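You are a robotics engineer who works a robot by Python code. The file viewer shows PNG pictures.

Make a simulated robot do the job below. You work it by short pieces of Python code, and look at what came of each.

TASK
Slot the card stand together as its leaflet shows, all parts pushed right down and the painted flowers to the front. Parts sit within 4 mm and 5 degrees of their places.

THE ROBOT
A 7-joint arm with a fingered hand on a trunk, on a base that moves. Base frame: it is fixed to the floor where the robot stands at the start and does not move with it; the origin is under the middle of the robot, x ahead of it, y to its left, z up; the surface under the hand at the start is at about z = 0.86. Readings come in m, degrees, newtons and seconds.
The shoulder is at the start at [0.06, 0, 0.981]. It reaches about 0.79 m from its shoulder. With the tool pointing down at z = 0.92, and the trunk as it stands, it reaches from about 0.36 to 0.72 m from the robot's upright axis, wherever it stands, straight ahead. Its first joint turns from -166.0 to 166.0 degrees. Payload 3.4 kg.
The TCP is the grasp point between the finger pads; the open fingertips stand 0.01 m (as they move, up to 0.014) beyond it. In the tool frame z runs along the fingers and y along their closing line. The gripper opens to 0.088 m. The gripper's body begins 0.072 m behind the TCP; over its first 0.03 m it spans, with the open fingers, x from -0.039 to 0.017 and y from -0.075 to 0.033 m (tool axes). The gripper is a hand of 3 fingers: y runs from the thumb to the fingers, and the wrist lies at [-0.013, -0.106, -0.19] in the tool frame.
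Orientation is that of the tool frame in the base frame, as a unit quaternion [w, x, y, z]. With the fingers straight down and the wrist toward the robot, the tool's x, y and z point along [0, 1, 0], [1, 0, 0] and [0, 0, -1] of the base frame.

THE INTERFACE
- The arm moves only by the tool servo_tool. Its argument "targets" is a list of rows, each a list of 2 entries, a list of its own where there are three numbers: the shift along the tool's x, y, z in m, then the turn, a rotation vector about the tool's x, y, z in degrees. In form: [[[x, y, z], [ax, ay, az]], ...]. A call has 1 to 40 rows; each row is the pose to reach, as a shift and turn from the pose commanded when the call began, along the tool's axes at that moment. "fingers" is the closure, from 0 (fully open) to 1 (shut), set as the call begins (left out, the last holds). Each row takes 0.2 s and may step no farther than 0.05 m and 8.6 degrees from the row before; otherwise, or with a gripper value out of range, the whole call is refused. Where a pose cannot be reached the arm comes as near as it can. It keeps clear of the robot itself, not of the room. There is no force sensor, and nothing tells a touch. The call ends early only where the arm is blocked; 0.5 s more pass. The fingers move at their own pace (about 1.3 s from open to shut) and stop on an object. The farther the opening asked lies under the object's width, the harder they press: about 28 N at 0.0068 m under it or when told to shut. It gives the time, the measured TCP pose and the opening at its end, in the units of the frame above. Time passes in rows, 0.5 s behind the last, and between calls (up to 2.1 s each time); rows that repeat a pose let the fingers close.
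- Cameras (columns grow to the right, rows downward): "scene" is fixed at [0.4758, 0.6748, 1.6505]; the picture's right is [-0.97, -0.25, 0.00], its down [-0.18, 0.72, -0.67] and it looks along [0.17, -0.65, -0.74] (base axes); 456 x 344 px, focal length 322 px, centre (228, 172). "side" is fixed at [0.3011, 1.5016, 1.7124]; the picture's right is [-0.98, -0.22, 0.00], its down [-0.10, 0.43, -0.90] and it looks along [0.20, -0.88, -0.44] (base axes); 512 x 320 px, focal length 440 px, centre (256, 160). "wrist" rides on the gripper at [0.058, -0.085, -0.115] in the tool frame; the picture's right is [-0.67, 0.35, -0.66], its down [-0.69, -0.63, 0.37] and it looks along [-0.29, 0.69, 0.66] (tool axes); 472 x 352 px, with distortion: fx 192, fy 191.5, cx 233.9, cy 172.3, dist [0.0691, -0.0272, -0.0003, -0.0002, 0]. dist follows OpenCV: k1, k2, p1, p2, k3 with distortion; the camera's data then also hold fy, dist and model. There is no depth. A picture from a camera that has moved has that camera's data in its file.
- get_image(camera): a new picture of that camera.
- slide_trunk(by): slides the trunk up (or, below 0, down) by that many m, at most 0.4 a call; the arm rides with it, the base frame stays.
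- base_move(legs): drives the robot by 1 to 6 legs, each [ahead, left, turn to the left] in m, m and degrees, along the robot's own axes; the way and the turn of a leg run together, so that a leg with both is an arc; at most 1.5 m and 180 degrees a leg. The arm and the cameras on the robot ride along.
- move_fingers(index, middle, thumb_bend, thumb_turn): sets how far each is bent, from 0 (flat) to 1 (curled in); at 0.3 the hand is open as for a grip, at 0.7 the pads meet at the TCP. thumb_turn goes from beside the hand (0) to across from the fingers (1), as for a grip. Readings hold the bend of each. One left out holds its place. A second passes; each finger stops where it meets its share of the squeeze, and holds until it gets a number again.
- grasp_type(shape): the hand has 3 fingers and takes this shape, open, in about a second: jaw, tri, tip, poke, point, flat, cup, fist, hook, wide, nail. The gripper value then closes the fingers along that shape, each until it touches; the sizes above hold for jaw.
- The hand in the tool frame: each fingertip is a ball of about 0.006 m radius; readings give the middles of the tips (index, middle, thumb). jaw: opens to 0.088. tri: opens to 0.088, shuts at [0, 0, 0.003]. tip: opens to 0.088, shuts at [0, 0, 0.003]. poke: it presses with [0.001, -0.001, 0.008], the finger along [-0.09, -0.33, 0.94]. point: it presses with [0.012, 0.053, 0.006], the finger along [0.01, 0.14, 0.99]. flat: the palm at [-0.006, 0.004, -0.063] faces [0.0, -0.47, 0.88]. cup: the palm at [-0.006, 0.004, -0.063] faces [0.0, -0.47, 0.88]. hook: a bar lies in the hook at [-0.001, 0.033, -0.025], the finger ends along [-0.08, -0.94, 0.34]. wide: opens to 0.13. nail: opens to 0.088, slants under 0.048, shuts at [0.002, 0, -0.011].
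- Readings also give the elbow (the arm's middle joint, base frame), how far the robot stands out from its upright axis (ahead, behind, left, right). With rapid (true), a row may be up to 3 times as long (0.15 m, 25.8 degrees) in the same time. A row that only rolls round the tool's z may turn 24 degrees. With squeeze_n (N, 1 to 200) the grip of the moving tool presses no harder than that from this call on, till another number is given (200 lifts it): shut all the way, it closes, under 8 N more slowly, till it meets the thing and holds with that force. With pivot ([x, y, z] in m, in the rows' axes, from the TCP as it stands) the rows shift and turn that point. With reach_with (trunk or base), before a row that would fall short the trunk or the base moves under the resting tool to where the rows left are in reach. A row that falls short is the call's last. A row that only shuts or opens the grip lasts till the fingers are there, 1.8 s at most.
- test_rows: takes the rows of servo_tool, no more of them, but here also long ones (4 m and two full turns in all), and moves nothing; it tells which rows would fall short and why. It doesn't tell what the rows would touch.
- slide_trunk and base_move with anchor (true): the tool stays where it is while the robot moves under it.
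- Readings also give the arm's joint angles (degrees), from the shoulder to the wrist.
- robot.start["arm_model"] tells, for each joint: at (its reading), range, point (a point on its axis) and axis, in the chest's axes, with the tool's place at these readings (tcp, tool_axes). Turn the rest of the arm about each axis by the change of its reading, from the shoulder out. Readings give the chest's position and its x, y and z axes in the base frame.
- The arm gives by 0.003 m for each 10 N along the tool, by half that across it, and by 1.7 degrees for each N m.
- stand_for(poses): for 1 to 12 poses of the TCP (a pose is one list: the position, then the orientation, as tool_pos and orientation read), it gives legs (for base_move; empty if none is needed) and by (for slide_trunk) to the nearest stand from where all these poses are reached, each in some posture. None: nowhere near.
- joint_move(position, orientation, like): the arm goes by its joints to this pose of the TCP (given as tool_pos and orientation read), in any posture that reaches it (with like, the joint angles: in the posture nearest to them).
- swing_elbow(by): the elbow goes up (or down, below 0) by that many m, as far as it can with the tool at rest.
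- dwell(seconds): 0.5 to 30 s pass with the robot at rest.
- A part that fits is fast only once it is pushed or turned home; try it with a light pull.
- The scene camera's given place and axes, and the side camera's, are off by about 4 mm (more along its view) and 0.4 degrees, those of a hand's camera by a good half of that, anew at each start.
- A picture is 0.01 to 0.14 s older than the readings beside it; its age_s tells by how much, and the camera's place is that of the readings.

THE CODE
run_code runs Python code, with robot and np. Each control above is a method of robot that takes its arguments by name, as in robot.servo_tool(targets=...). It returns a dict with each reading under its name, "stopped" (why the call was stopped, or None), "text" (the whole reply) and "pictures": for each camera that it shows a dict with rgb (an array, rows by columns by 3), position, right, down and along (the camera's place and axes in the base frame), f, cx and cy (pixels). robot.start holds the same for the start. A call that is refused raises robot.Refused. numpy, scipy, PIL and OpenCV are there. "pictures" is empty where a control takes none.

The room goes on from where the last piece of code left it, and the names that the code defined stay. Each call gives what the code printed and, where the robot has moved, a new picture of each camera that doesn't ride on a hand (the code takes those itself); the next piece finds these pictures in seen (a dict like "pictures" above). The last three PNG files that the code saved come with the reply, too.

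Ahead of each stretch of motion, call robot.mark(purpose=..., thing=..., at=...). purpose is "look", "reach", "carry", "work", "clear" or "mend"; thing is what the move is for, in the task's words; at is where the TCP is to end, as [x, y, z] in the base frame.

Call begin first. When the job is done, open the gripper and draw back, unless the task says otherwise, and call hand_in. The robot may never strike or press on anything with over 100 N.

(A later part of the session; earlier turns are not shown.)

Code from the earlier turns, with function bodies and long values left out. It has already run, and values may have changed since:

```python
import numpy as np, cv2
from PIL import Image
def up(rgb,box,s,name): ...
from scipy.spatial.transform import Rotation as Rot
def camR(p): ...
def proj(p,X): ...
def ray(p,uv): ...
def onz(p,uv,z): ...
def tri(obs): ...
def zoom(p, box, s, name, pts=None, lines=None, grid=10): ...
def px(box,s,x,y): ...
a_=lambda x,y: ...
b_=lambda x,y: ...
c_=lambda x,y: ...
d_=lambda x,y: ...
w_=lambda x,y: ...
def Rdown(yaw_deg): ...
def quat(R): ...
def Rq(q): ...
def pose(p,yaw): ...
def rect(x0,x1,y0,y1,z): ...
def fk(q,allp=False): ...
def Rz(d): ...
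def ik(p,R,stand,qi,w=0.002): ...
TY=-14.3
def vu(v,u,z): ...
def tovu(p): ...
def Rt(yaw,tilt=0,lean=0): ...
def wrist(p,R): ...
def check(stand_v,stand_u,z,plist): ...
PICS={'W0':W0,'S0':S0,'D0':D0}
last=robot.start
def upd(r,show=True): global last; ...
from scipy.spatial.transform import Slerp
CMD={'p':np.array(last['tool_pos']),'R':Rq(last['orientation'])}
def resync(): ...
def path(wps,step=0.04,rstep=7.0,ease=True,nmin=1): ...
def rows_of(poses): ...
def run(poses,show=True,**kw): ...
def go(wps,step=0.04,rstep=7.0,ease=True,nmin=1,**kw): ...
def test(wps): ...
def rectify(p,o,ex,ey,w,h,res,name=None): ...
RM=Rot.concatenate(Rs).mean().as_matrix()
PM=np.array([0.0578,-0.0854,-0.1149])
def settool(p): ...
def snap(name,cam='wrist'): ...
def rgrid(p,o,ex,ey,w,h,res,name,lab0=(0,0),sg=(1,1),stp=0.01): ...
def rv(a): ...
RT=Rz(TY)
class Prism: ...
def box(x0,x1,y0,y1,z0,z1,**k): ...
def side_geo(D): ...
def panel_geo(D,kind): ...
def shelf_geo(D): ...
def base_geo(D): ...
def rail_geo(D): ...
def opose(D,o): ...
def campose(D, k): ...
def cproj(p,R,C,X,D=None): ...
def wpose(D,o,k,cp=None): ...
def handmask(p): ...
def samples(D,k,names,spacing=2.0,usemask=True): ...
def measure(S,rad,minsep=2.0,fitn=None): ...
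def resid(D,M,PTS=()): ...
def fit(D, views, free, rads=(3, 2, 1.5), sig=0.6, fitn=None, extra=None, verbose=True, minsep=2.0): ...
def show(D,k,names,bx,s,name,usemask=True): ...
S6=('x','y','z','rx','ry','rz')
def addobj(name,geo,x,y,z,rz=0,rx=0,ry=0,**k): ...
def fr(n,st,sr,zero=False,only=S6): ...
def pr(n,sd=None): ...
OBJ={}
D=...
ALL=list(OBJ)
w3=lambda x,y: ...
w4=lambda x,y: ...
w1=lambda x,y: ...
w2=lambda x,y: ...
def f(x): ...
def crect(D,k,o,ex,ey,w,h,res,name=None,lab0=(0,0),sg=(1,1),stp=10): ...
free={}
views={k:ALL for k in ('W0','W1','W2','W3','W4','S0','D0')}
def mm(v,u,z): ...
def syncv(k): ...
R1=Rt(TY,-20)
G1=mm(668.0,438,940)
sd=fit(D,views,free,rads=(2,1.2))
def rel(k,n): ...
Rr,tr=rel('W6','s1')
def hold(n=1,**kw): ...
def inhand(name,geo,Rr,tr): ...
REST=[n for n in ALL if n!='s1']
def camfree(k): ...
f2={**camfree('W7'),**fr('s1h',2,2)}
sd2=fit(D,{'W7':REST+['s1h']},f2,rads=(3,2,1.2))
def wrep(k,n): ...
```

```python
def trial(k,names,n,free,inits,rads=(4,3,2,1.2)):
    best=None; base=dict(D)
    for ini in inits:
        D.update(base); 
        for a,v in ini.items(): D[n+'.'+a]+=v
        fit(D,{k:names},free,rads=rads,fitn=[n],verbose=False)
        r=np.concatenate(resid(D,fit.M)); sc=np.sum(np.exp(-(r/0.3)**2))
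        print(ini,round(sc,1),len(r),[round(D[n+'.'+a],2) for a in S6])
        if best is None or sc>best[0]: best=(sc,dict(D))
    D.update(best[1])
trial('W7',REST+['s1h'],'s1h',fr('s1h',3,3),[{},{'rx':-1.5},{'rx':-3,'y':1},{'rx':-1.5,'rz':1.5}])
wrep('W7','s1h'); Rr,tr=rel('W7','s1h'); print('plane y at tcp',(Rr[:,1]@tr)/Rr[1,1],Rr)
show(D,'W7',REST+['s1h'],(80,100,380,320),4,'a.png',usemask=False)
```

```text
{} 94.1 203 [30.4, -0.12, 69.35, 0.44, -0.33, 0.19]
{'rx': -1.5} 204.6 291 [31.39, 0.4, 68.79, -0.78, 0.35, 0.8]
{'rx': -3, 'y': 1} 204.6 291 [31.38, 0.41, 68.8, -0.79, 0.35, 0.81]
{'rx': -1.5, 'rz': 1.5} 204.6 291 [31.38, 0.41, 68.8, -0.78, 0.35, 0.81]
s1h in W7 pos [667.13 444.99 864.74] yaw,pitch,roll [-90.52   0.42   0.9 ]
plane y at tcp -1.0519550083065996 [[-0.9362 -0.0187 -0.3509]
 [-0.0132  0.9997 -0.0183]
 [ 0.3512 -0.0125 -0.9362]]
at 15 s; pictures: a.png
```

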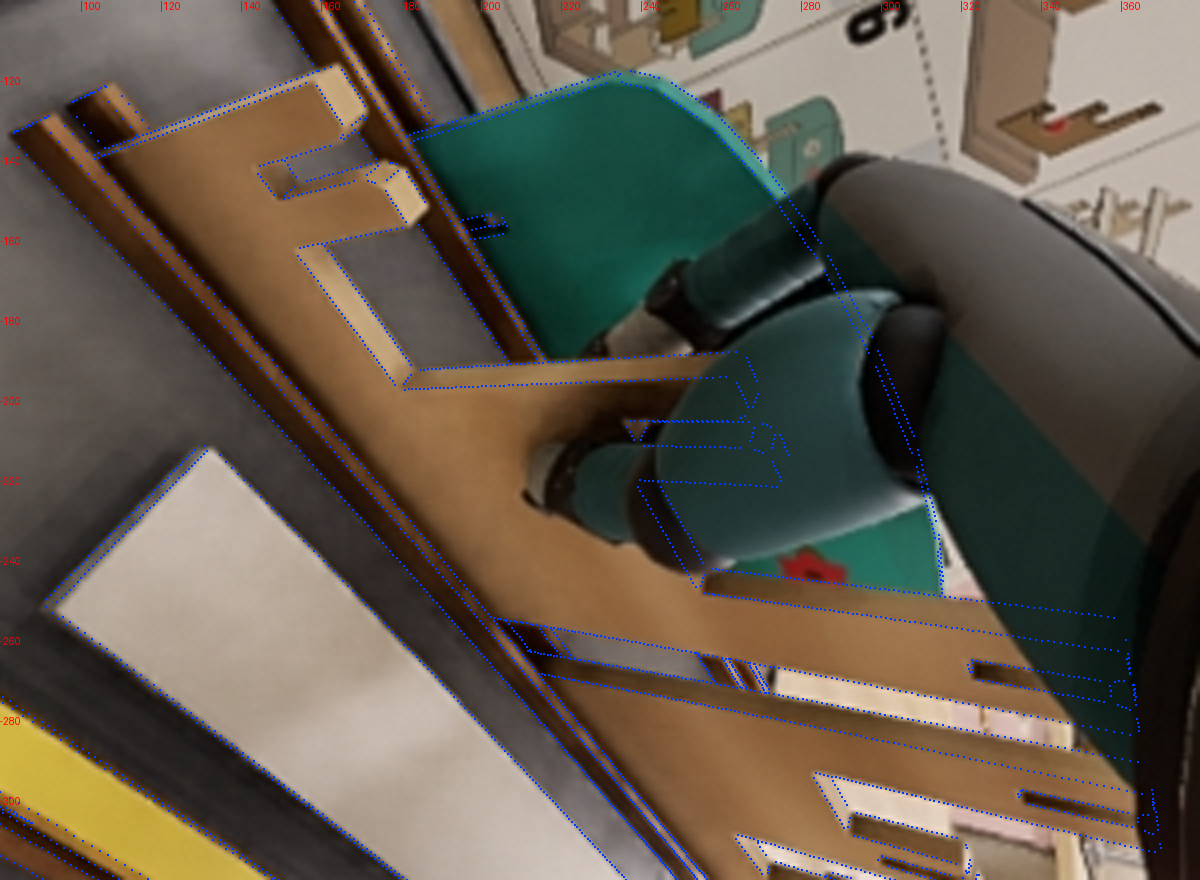

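```python
syncv('W7')
robot.mark(purpose='carry',thing='first side piece',at=[float(x) for x in mm(638,-12,941)])
p0=tovu(CMD['p'])*1000
ps=[(mm(p0[0],p0[1],p0[2]+dz),CMD['R']) for dz in (4,12,26,48,72)]
ps+=[(mm(p0[0]-dv,p0[1]-du,p0[2]+dz),CMD['R']) for dv,du,dz in ((14,0,92),(42,4,100),(74,12,102),(94,20,102),(102,24,102))]
run(ps)
snap('W8'); snap('S8','scene'); snap('D8','side')
fit(D,{'W8':REST},camfree('W8'),rads=(2,1.2)); pr('W8')
trial('W8',REST+['s1h'],'s1h',fr('s1h',3,3),[{},{'rx':-2},{'rx':2},{'rz':1.5},{'rz':-1.5}])
wrep('W8','s1h'); Rr,tr=rel('W8','s1h'); print('plane y at tcp',(Rr[:,1]@tr)/Rr[1,1],Rr)
show(D,'W8',REST+['s1h'],(80,100,380,320),4,'a.png',usemask=False)
PICS['S8']['wview']='W8';PICS['D8']['wview']='W8'
show(D,'D8',REST+['s1h'],(170,110,290,240),8,'b.png',usemask=False)
```

```text
t 17.2 stop None pos [0.6498 0.2609 1.0405] vu [0.5652 0.4133 1.0405] q [0.107, 0.776, 0.606, -0.136] open 0.0 
  joints [-9.5, 27.1, 33.0, 91.8, -62.3, 59.0, 61.4] robot [0.0999, 0.2009, -14.3] chest [0.0989, 0.2007, 1.1015] 
  tips [[0.005, 0.0049, 0.003], [-0.0096, 0.0042, 0.0033], [0.0001, -0.0077, 0.0022]] bend [0.71, 0.7, 0.69, 1.0]
  rows 10 err vu mm [ 0.3 -1.9 -1.6] rot(tool) [-0.22  0.2   0.02]
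n 1296 med|r| 0.151
W8 x=0.07 y=-0.79 z=-0.63 rx=-0.14 ry=-0.05 rz=0.03
{} 168.4 265 [36.92, 0.25, 72.9, 0.62, 3.17, 2.57]
{'rx': -2} 145.4 282 [32.08, 1.99, 70.25, -0.98, -0.13, 3.19]
{'rx': 2} 98.5 249 [31.14, 2.27, 71.55, 2.55, 0.5, 3.26]
{'rz': 1.5} 242.5 338 [33.48, 0.96, 67.3, 0.3, 2.47, 2.89]
{'rz': -1.5} 98.4 244 [31.19, 2.25, 71.47, 2.54, 0.51, 3.24]
s1h in W8 pos [566.72 422.41 964.58] yaw,pitch,roll [-92.87   2.59   0.78]
plane y at tcp -0.296040955196637 [[-0.9214 -0.0549 -0.3848]
 [-0.054   0.9985 -0.0131]
 [ 0.3849  0.0087 -0.9229]]
at 17 s; pictures: scene, side, a.png, b.png
```

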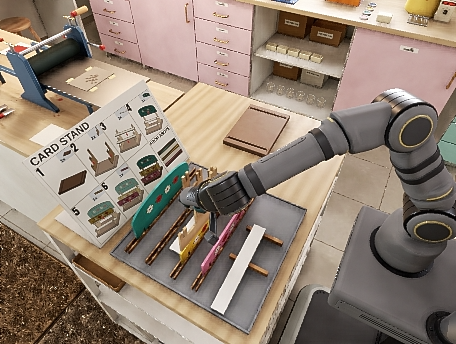

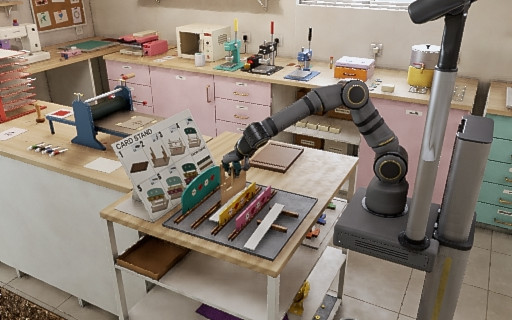

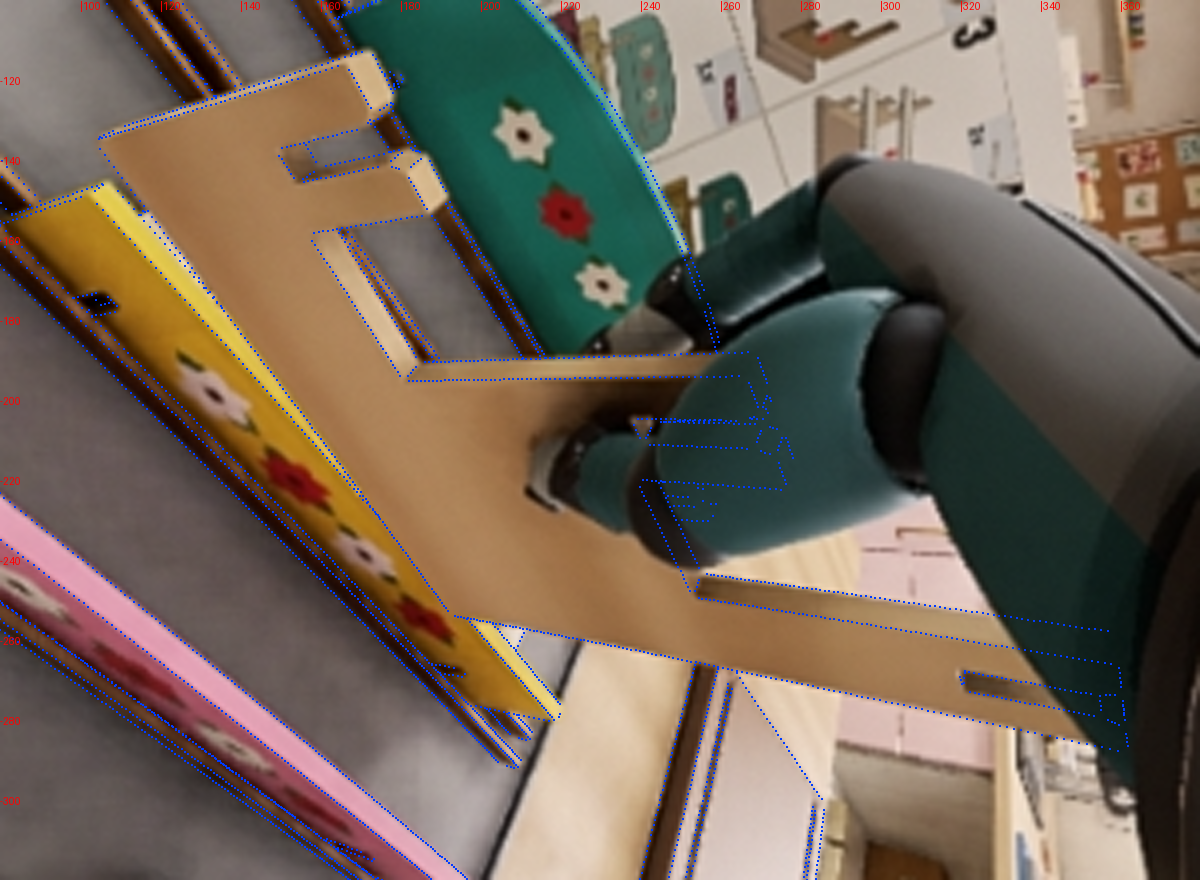

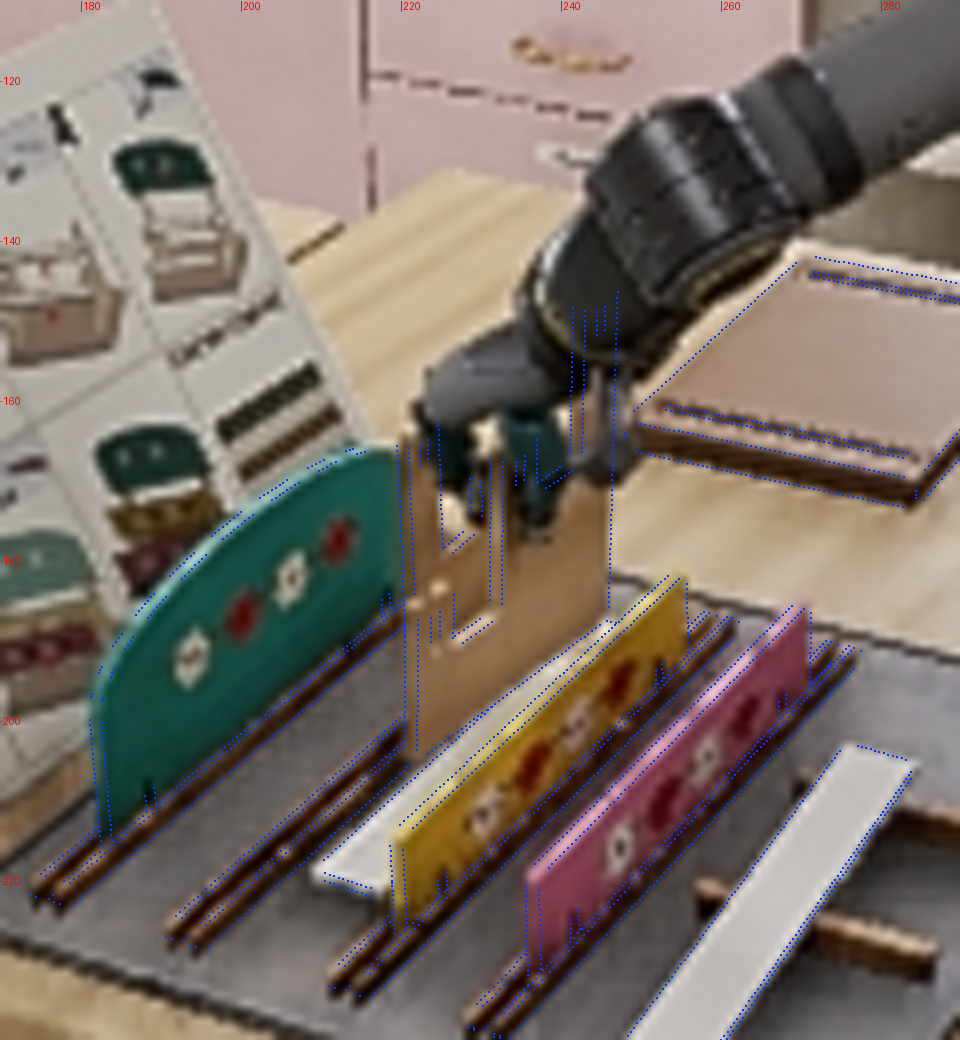

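```python
def base_to(v,u,**kw):
    x,y,h=last['robot x, y, heading']; d=Rz(-h)@(vu(v,u,0)-np.array([x,y,0]))
    r=upd(robot.base_move(legs=[[float(d[0]),float(d[1]),0.0]],**kw)); resync(); print('robot vu',tovu(np.array(r['robot x, y, heading'])))
    if r['stopped']: print(r['text'])
base_to(0.047,0.04)
snap('W9')
fit(D,{'W9':REST},fr('W9',1,.2,True),rads=(3,2,1.2)); pr('W9')
trial('W9',REST+['s1h'],'s1h',fr('s1h',3,3),[{},{'ry':1.5},{'rz':1.5}])
wrep('W9','s1h'); Rr,tr=rel('W9','s1h'); print('plane y at tcp',(Rr[:,1]@tr)/Rr[1,1])
print(cproj(PICS['W9'],rv([D['m.rx'],D['m.ry'],D['m.rz']])@RM,PM*1000+[D['m.x'],D['m.y'],D['m.z']],PICS['W9']['tips']*1000))
show(D,'W9',REST+['s1h'],(0,40,400,352),3,'a.png',usemask=False)
zoom(PICS['W9'],(190,170,270,250),12,'b.png')
```

```text
t 18.8 stop None pos [0.6062 0.0891 1.0396] vu [0.5654 0.2361 1.0396] q [0.109, 0.776, 0.606, -0.138] open 0.0 
  joints [-9.5, 27.2, 33.0, 91.7, -62.2, 59.1, 61.3] robot [0.0562, 0.0278, -14.5] chest [0.055, 0.0287, 1.1031] 
  tips [[0.005, 0.0049, 0.003], [-0.0096, 0.0042, 0.0033], [0.0001, -0.0077, 0.0022]] bend [0.71, 0.7, 0.69, 1.0]
robot vu [  0.0476   0.0408 -14.5   ]
n 2391 med|r| 0.156
W9 x=-0.57 y=1.30 z=0.15 rx=0.02 ry=0.01 rz=0.08
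{} 265.5 361 [33.41, 1.02, 67.35, 0.33, 2.43, 2.96]
{'ry': 1.5} 264.8 359 [33.41, 1.02, 67.35, 0.33, 2.43, 2.96]
{'rz': 1.5} 264.9 359 [33.41, 1.02, 67.36, 0.33, 2.43, 2.97]
s1h in W9 pos [565.46 245.5  964.66] yaw,pitch,roll [-93.     2.45   0.58]
plane y at tcp -0.24223260021507467
[[222.4017 201.4901]
 [234.0003 213.5454]
 [221.0076 217.3999]]
at 19 s; pictures: scene, side, a.png, b.png
```

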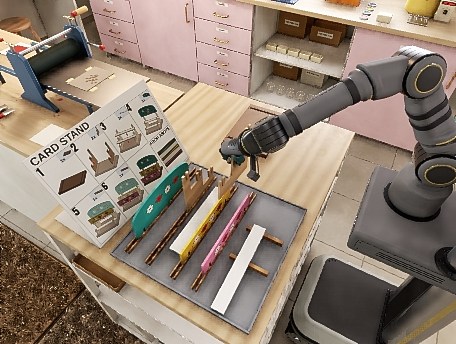

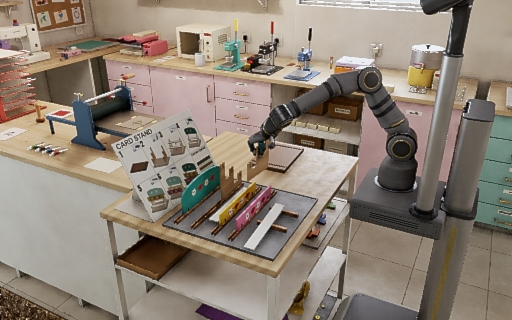

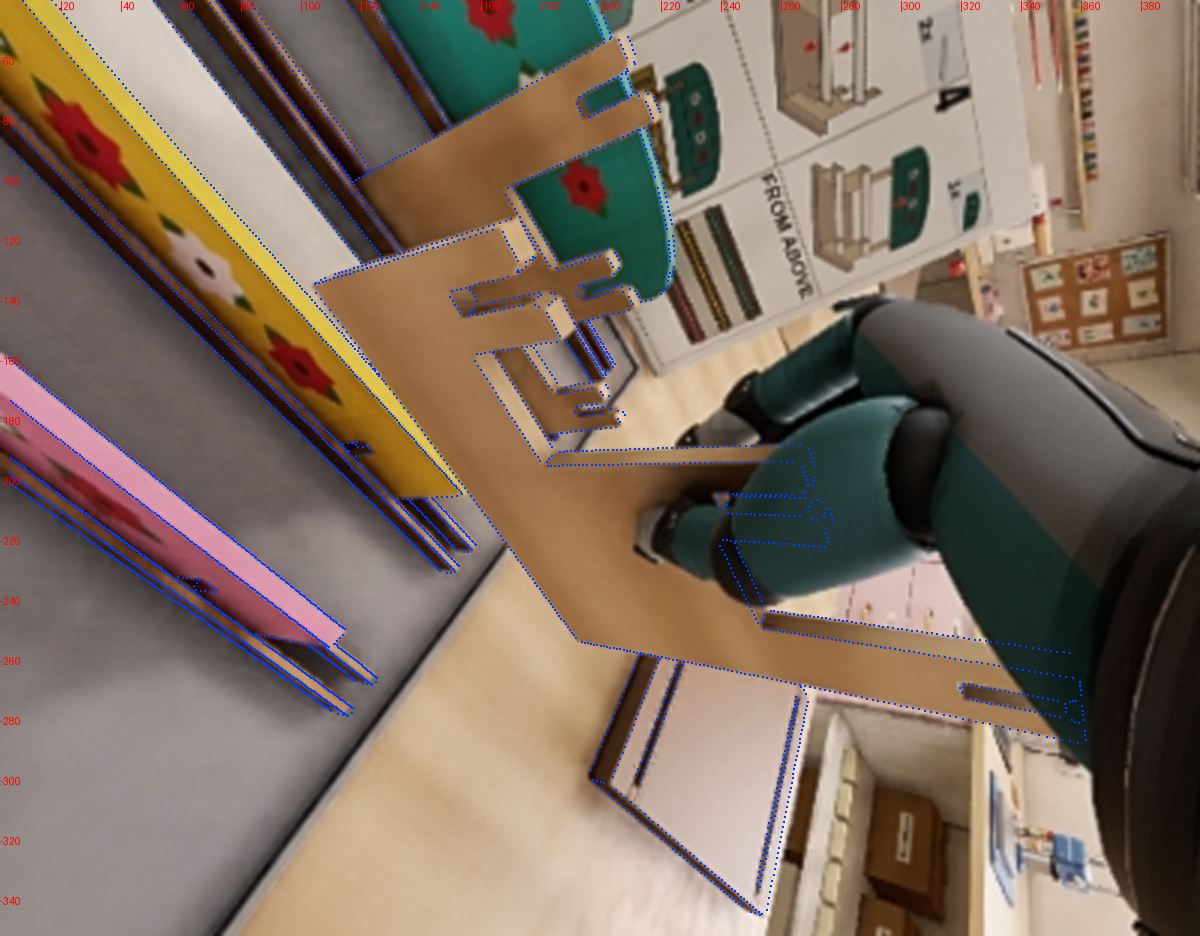

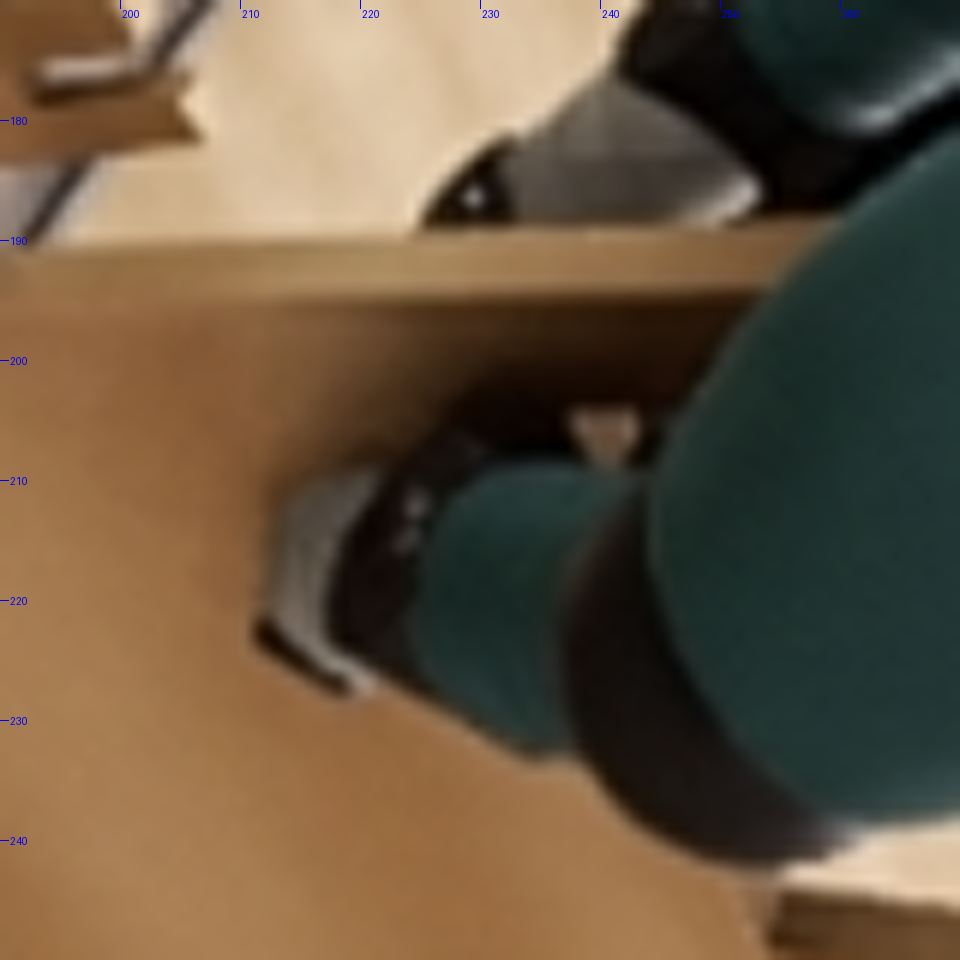

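```python
def tool_for(k,n,Rw,tw):
    # tool pose (base frame, m) that puts held part n at (Rw,tw) in table axes, mm
    Rr,tr=opose(D,OBJ[n]); R=Rw@Rr.T; t=tw-R@tr
    return RT@t/1000,RT@R
def onbase(x,y,z,rz=0):
    Rb,tb=opose(D,OBJ['B']); return Rb@Rz(rz),Rb@np.array([x,y,z],float)+tb
syncv('W9')
pH,RH=tool_for('W9','s1h',*onbase(0,100,22))
mid=(mm(590,70,1025),Slerp([0,1],Rot.from_matrix([CMD['R'],RH]))(0.55).as_matrix())
print(tovu(pH)*1000)
test([mid,(pH,RH),(pH-[0,0,0.04],RH)])
```

```text
[649.8306 -12.3197 972.0637]
every row is in reach
fingertips at the last pose, as now bent (base frame): [[0.625, -0.168, 0.927], [0.638, -0.171, 0.933], [0.627, -0.18, 0.93]]
at 19 s; pictures: scene, side
```

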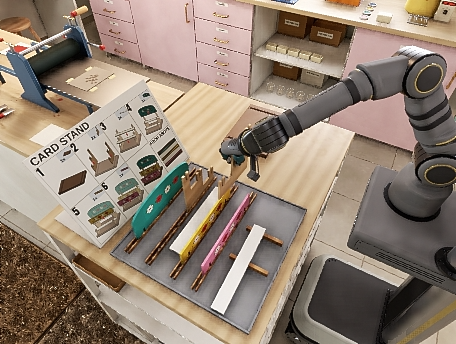

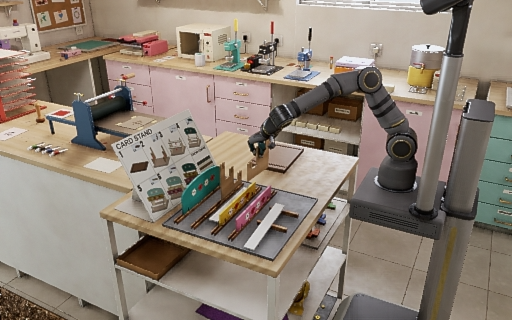

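```python
go([mid,(pH+[0,0,0.012],RH),(pH,RH)],step=0.035,rstep=7.5)
snap('W10'); snap('S10','scene'); snap('D10','side')
PICS['S10']['wview']='W10';PICS['D10']['wview']='W10'
fit(D,{'W10':REST+['s1h']},fr('W10',1,.2,True),rads=(3,2,1.2),fitn=REST); pr('W10')
trial('W10',REST+['s1h'],'s1h',fr('s1h',3,3),[{},{'ry':1.5},{'rz':1.5}])
wrep('W10','s1h'); print(onbase(0,100,22)[1])
show(D,'W10',REST+['s1h'],(0,40,400,352),3,'a.png',usemask=False)
zoom(PICS['W10'],(40,100,240,300),6,'b.png')
```

```text
t 22.3 stop None pos [ 0.6295 -0.1735  0.9718] vu [ 0.6528 -0.0126  0.9718] q [0.196, 0.076, 0.978, -0.019] open 0.0 
  joints [51.0, 73.5, 75.3, 62.5, -29.3, 66.5, -104.9] robot [0.0563, 0.0279, -14.5] chest [0.0543, 0.0273, 1.1021] 
  tips [[0.0049, 0.0, 0.0002], [-0.0098, 0.0008, 0.0024], [-0.0019, 0.0009, -0.0011]] bend [0.73, 0.72, 0.73, 1.0]
  rows 15 err vu mm [ 3.  -0.3 -0.3] rot(tool) [-0.31 -0.11  0.12]
n 624 med|r| 0.141
W10 x=-1.93 y=-1.46 z=-2.06 rx=-0.11 ry=0.00 rz=-0.05
{} 20.4 41 [34.08, 1.86, 69.05, 0.8, -1.88, 5.11]
{'ry': 1.5} 27.5 45 [33.79, 0.08, 65.58, -0.46, 0.15, 4.33]
{'rz': 1.5} 28.6 44 [33.7, 0.1, 65.65, -0.46, 0.02, 4.4]
s1h in W10 pos [645.03 -17.13 898.33] yaw,pitch,roll [ 0.93 -2.35  1.74]
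[644.8795 -12.7472 897.0424]
at 23 s; pictures: scene, side, a.png, b.png
```

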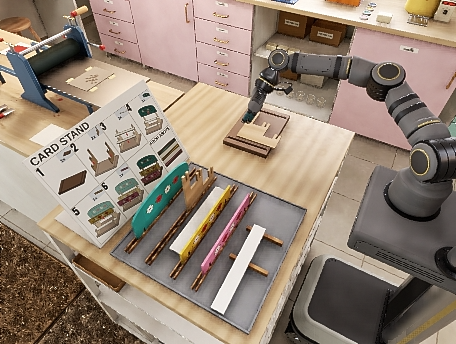

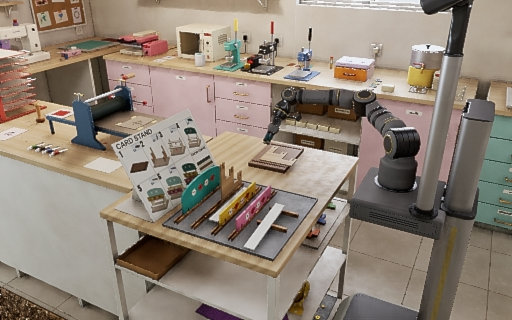

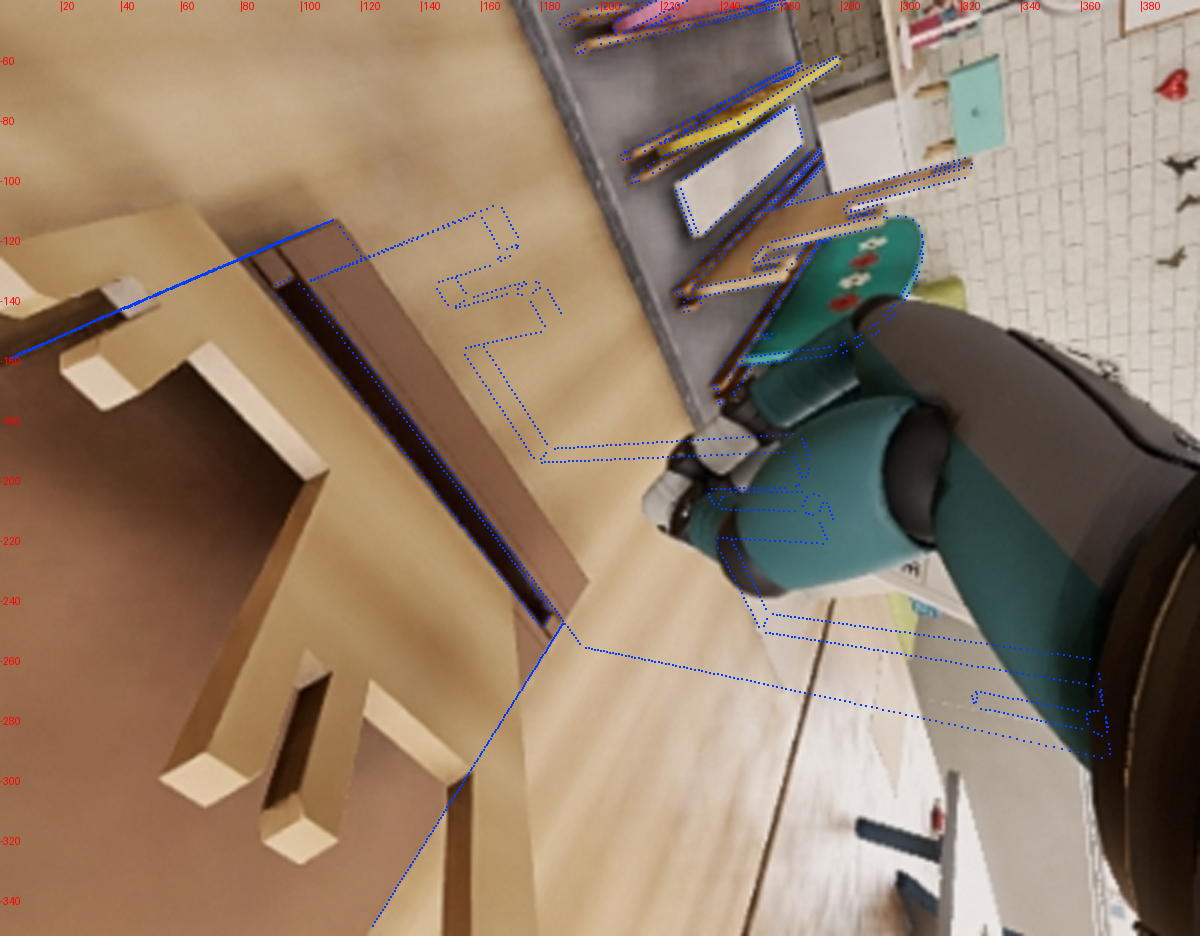

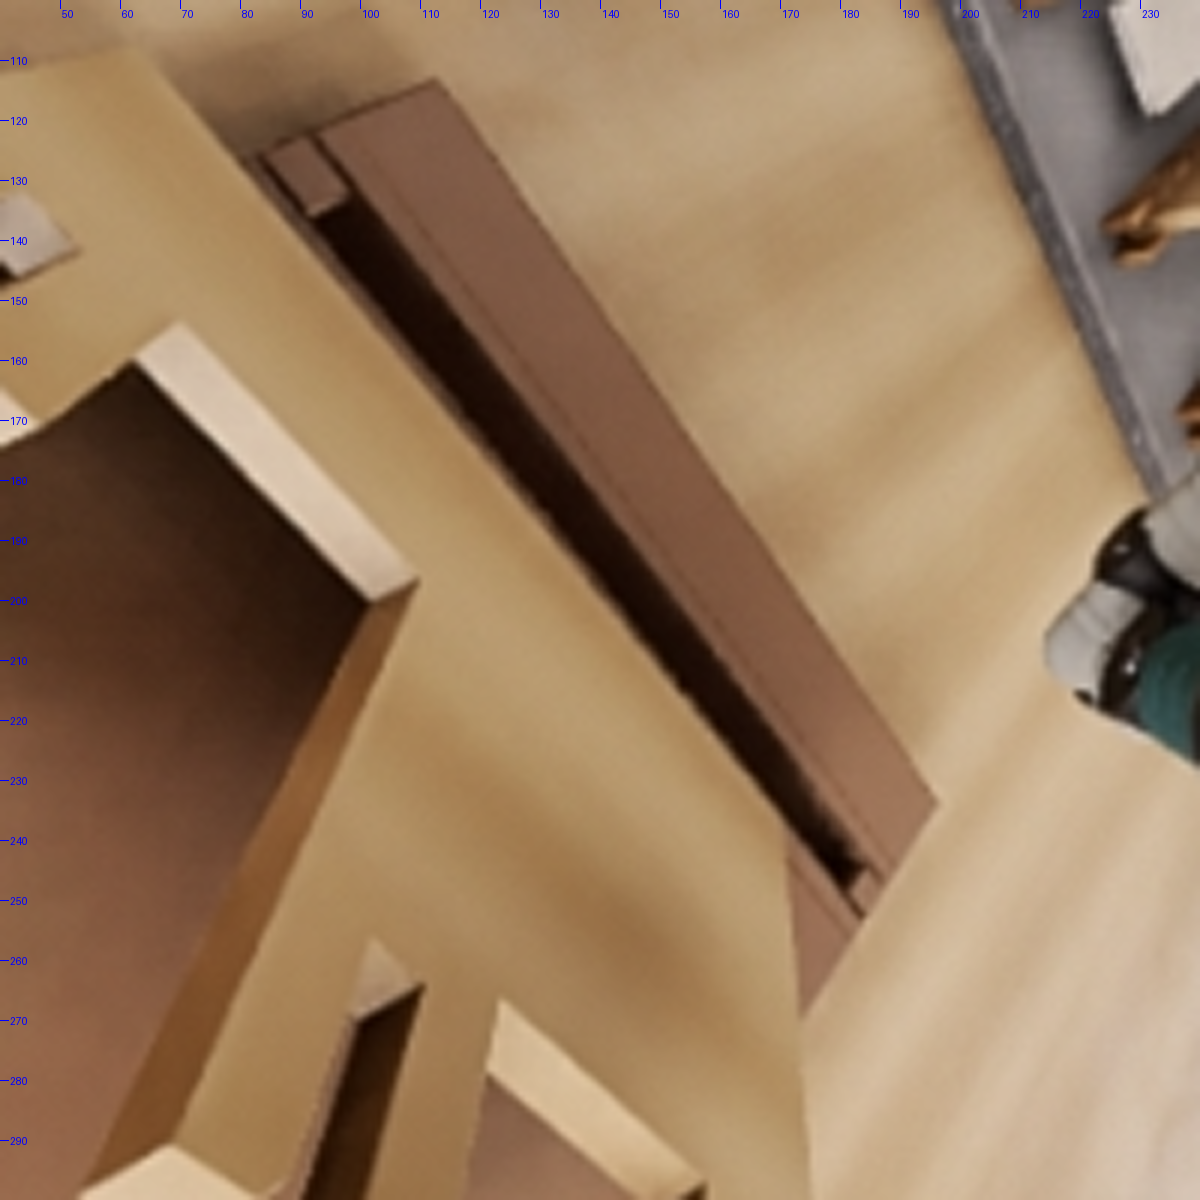

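```python
snap('W11'); snap('S11','scene'); snap('D11','side')
a=[cv2.resize(PICS[k]['rgb'][y0:y1,x0:x1],None,fx=7,fy=7,interpolation=cv2.INTER_CUBIC) for k,(x0,y0,x1,y1) in (('S10',(210,70,300,170)),('S11',(210,70,300,170)),('D10',(230,90,320,190)),('D11',(230,90,320,190)))]
Image.fromarray(np.vstack([np.hstack(a[:2]),np.hstack(a[2:])])).save('a.png')
zoom(PICS['W11'],(0,0,472,352),3,'b.png',grid=20)
zoom(PICS['W10'],(0,0,472,352),3,'c.png',grid=20)
```

```text
at 23 s; pictures: a.png, b.png, c.png
```

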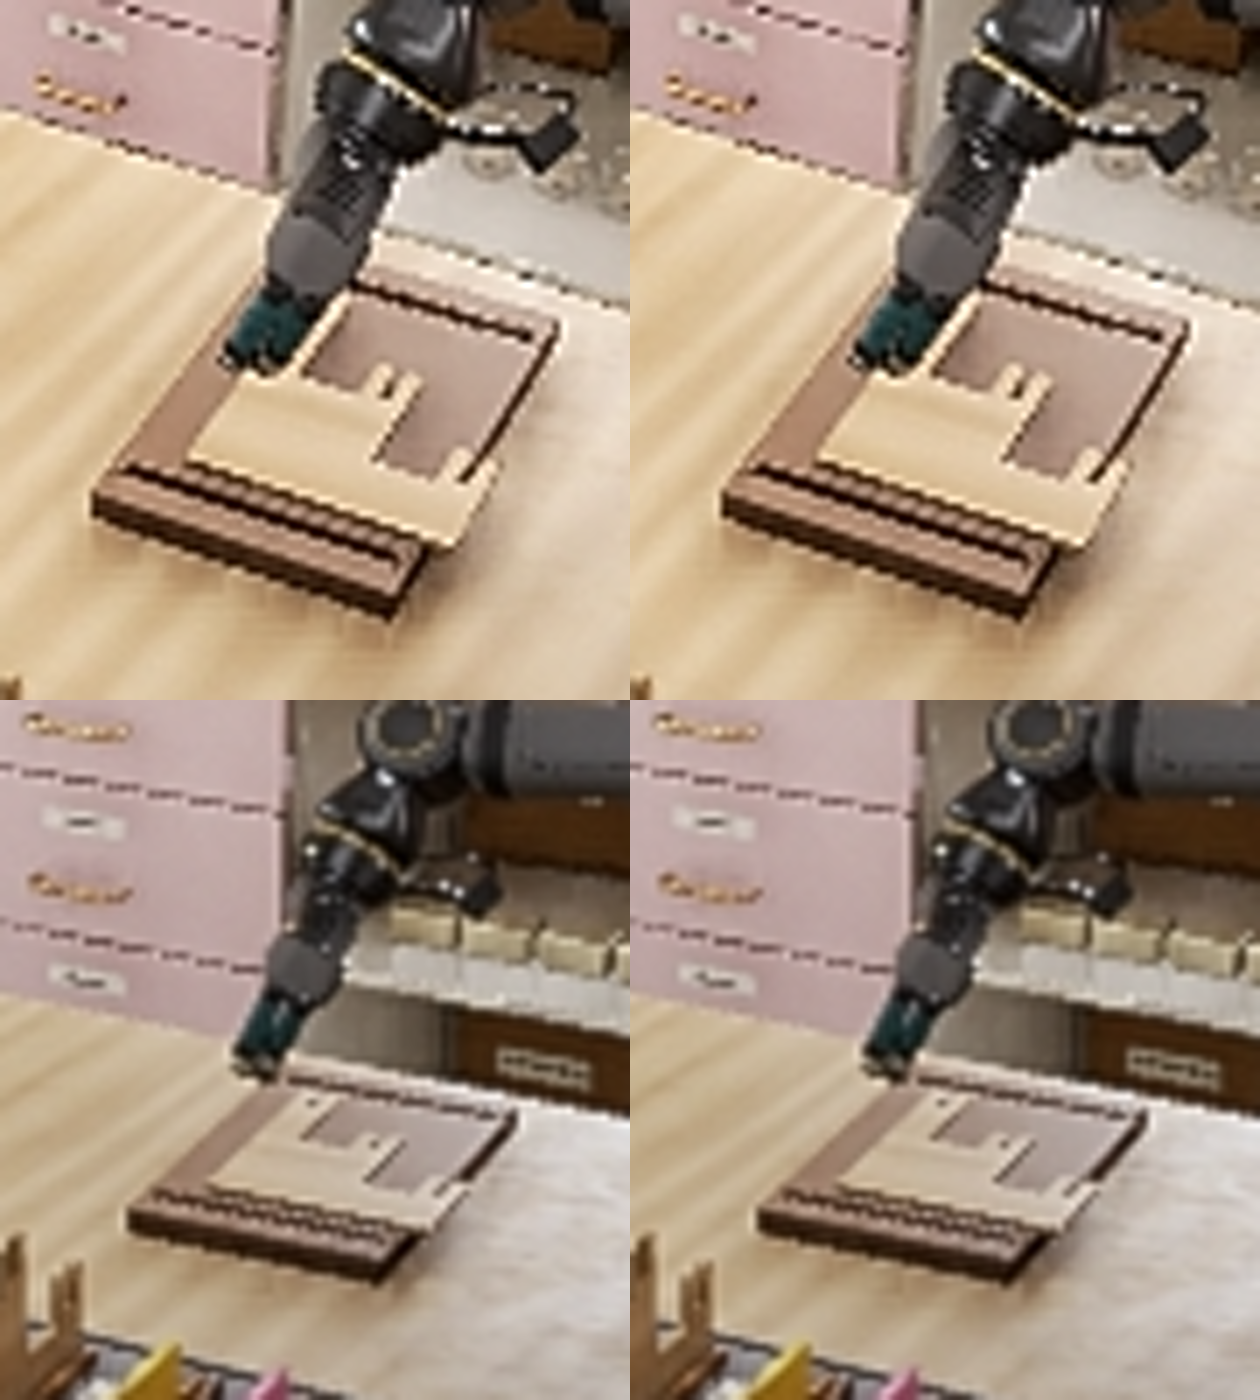

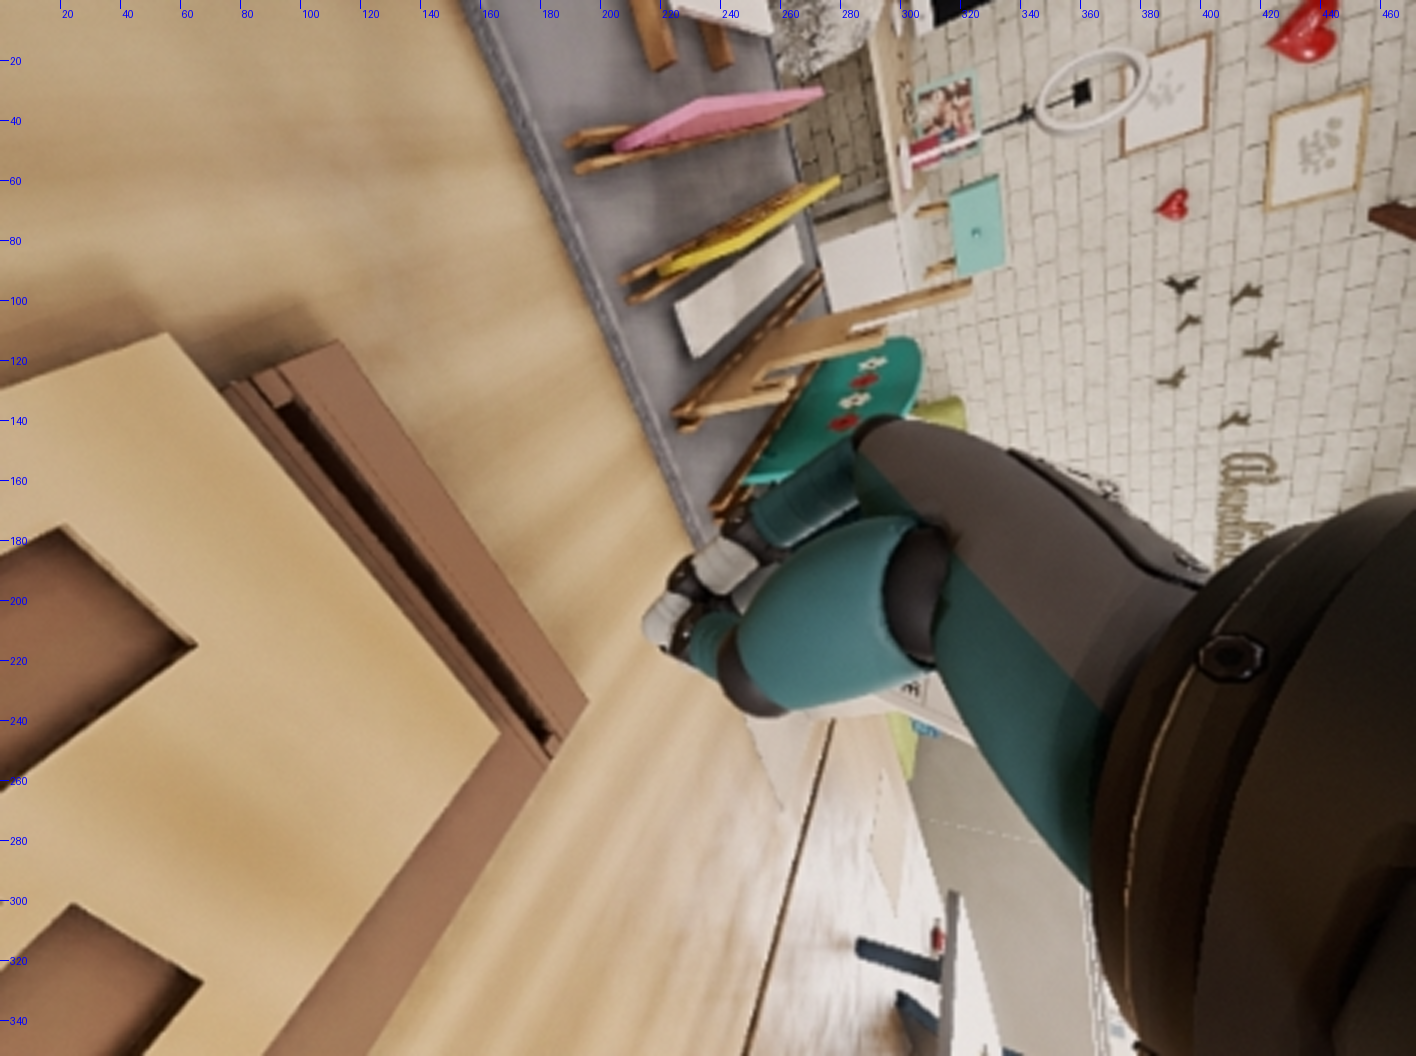

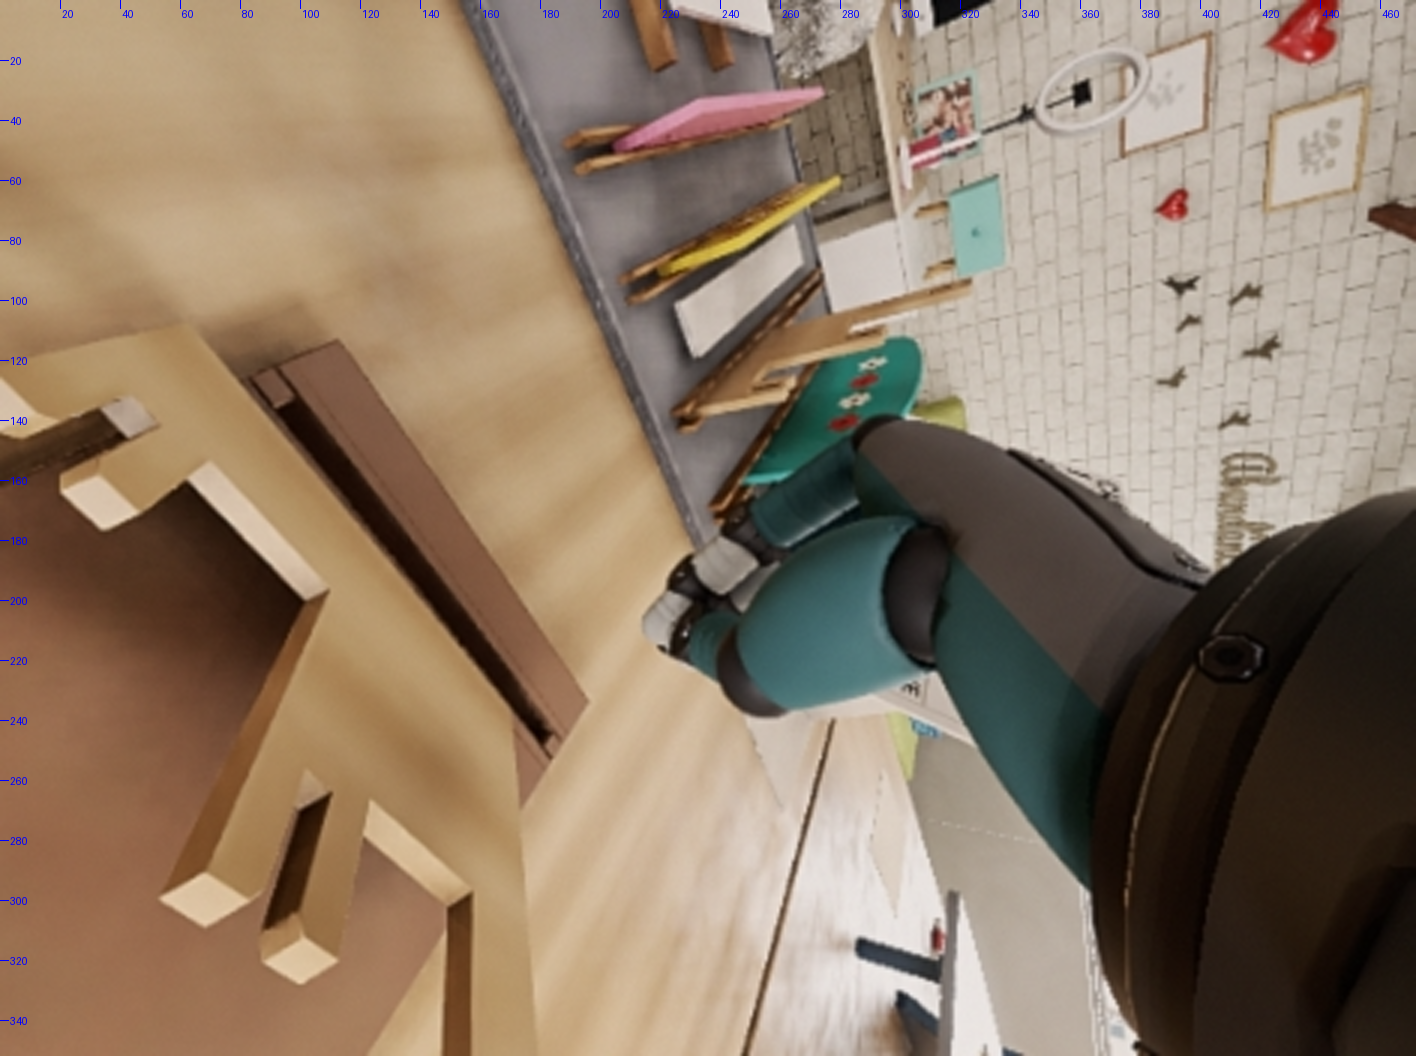

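```python
for a in S6: D['W11.'+a]=D['W10.'+a]
cp=campose(D,'W11')
def bp(k,uv,z):
    p=PICS[k]; R,C=campose(D,k)[:2]; d=R.T@(camR(p)@ray(p,uv)); return C+d*(z-C[2])/d[2]
A=bp('W11',(55.5,111),881); Bq=bp('W11',(166.5,245),881); print(A,Bq,np.linalg.norm(A-Bq))
c=(A+Bq)/2; ang=np.degrees(np.arctan2(*(Bq-A)[[1,0]]))
addobj('s1f','side',c[0],c[1],878,ang,R0=Rot.from_euler('x',90,degrees=True).as_matrix())
addobj('B2','base',*[D['B.'+a] for a in ('x','y','z','rz')])
R2=[n for n in REST if n!='B']+['B2','s1f']
PICS['S11']['mask']=[[(238,115),(250,92),(262,70),(300,70),(300,98),(266,100),(258,114),(250,126),(240,126)],[(340,40),(456,40),(456,344),(330,344)]]
PICS['D11']['mask']=[[(260,146),(268,110),(280,90),(320,90),(305,125),(282,125),(272,147)]]
views['W8']=REST+['s1h']; views['W9']=REST+['s1h']
Rr8=opose(D,OBJ['s1h'])
for a,v in zip(S6,[33.41,1.02,67.35,0.33,2.43,2.96]): D['s1h.'+a]=v
free.update(fr('s1h',3,3))
views['W11']=R2; views['S11']=R2; views['D11']=R2
for k in ('W8','W9','W11'): free.update(camfree(k))
free.update(fr('s1f',3,1,only=('x','y','z','rz'))); free.update(fr('B2',3,1,only=('x','y','z','rz')))
def ex(D): return np.array([(D['B2.z']-D['B.z'])/0.05,(D['s1f.z']-D['B2.z']-3)/0.1])
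sd=fit(D,views,free,rads=(3,2,1.2,1.2),extra=ex)
for n in ['m','scene','side','W8','W9','W11','B','B2','s1f','s2','s1h','h1','h2']: pr(n,sd)
print({k:round(D[k],2) for k in free if '.' not in k})
show(D,'W11',R2,(0,0,340,352),3,'a.png'); show(D,'S11',R2,(210,90,300,170),12,'b.png')
crect(D,'W11',[750,30,D['B2.z']],[0,-1,0],[-1,0,0],130,230,0.18,'c.png',(30,750),(-1,-1))
```

```text
[545.8474 -30.8997 881.    ] [695.6818 -26.3737 881.    ] 149.9027247045009
n 14958 med|r| 0.097
m x=2.11(0.48) y=-0.14(0.54) z=-0.13(0.43) rx=-0.21(0.06) ry=0.16(0.05) rz=-0.13(0.05)
scene x=-1.73(1.77) y=6.60(1.43) z=2.94(1.92) rx=-0.56(0.10) ry=-0.06(0.10) rz=0.14(0.10)
side x=-0.82(2.67) y=-0.13(2.88) z=1.09(3.40) rx=-0.19(0.10) ry=0.04(0.09) rz=-0.04(0.13)
W8 x=0.20(0.26) y=-0.98(0.28) z=-0.09(0.27) rx=-0.06(0.05) ry=-0.01(0.04) rz=-0.01(0.04)
W9 x=-0.32(0.23) y=0.99(0.26) z=0.67(0.24) rx=0.06(0.05) ry=0.03(0.04) rz=0.05(0.04)
W11 x=-0.48(0.53) y=-0.38(0.52) z=-1.29(0.31) rx=0.04(0.06) ry=0.02(0.06) rz=-0.06(0.05)
B x=648.85(0.53) y=-111.41(0.49) z=875.93(0.28) rx=0.00 ry=0.00 rz=2.18(0.08)
B2 x=648.84(0.57) y=-110.99(0.53) z=875.94(0.28) rx=0.00 ry=0.00 rz=2.19(0.09)
s1f x=620.83(0.49) y=-27.45(0.50) z=878.98(0.29) rx=0.00 ry=0.00 rz=1.87(0.08)
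s2 x=667.17(0.42) y=265.88(0.44) z=863.81(0.18) rx=-0.01(0.07) ry=0.07(0.07) rz=90.02(0.07)
s1h x=34.71(0.45) y=1.14(0.48) z=67.28(0.43) rx=0.22(0.07) ry=2.32(0.11) rz=2.94(0.10)
h1 x=448.52(0.55) y=422.71(0.55) z=884.60(0.63) rx=-4.90(0.27) ry=-4.05(1.66) rz=1.20(0.14)
h2 x=624.05(0.44) y=342.55(0.49) z=875.95(0.29) rx=0.11(0.12) ry=-2.37(0.69) rz=-0.02(0.07)
{'pw': 25.98, 'pitch': 61.97, 'sw': 6.47, 'h0': 39.95, 'hp': 29.9, 'dz': 44.95, 'sd': 24.74, 'ts': 5.81, 'Lp': 259.55, 'gs': 199.79, 'nw': 6.97, 'nd': 25.1, 'Hp': 55.46, 'tp': 6.04, 'Ws': 34.38, 'Ls': 250.65, 'Bx': 169.92, 'By': 250.03, 'Bt': 17.63, 'gw': 8.39, 'gl': 152.28, 'gxo': 0.65, 'Lr': 350.32, 'rg': 9.72, 'rw': 2.84, 'rh': 11.87, 'ga0': 75.57, 'ga1': 85.6, 'ga2': 93.69, 'ga3': 101.11, 'ga4': 107.98, 'ga5': 112.75, 'ga6': 114.56, 'ch': 1.83, 'cho': -0.1}
at 23 s; pictures: a.png, b.png, c.png
```

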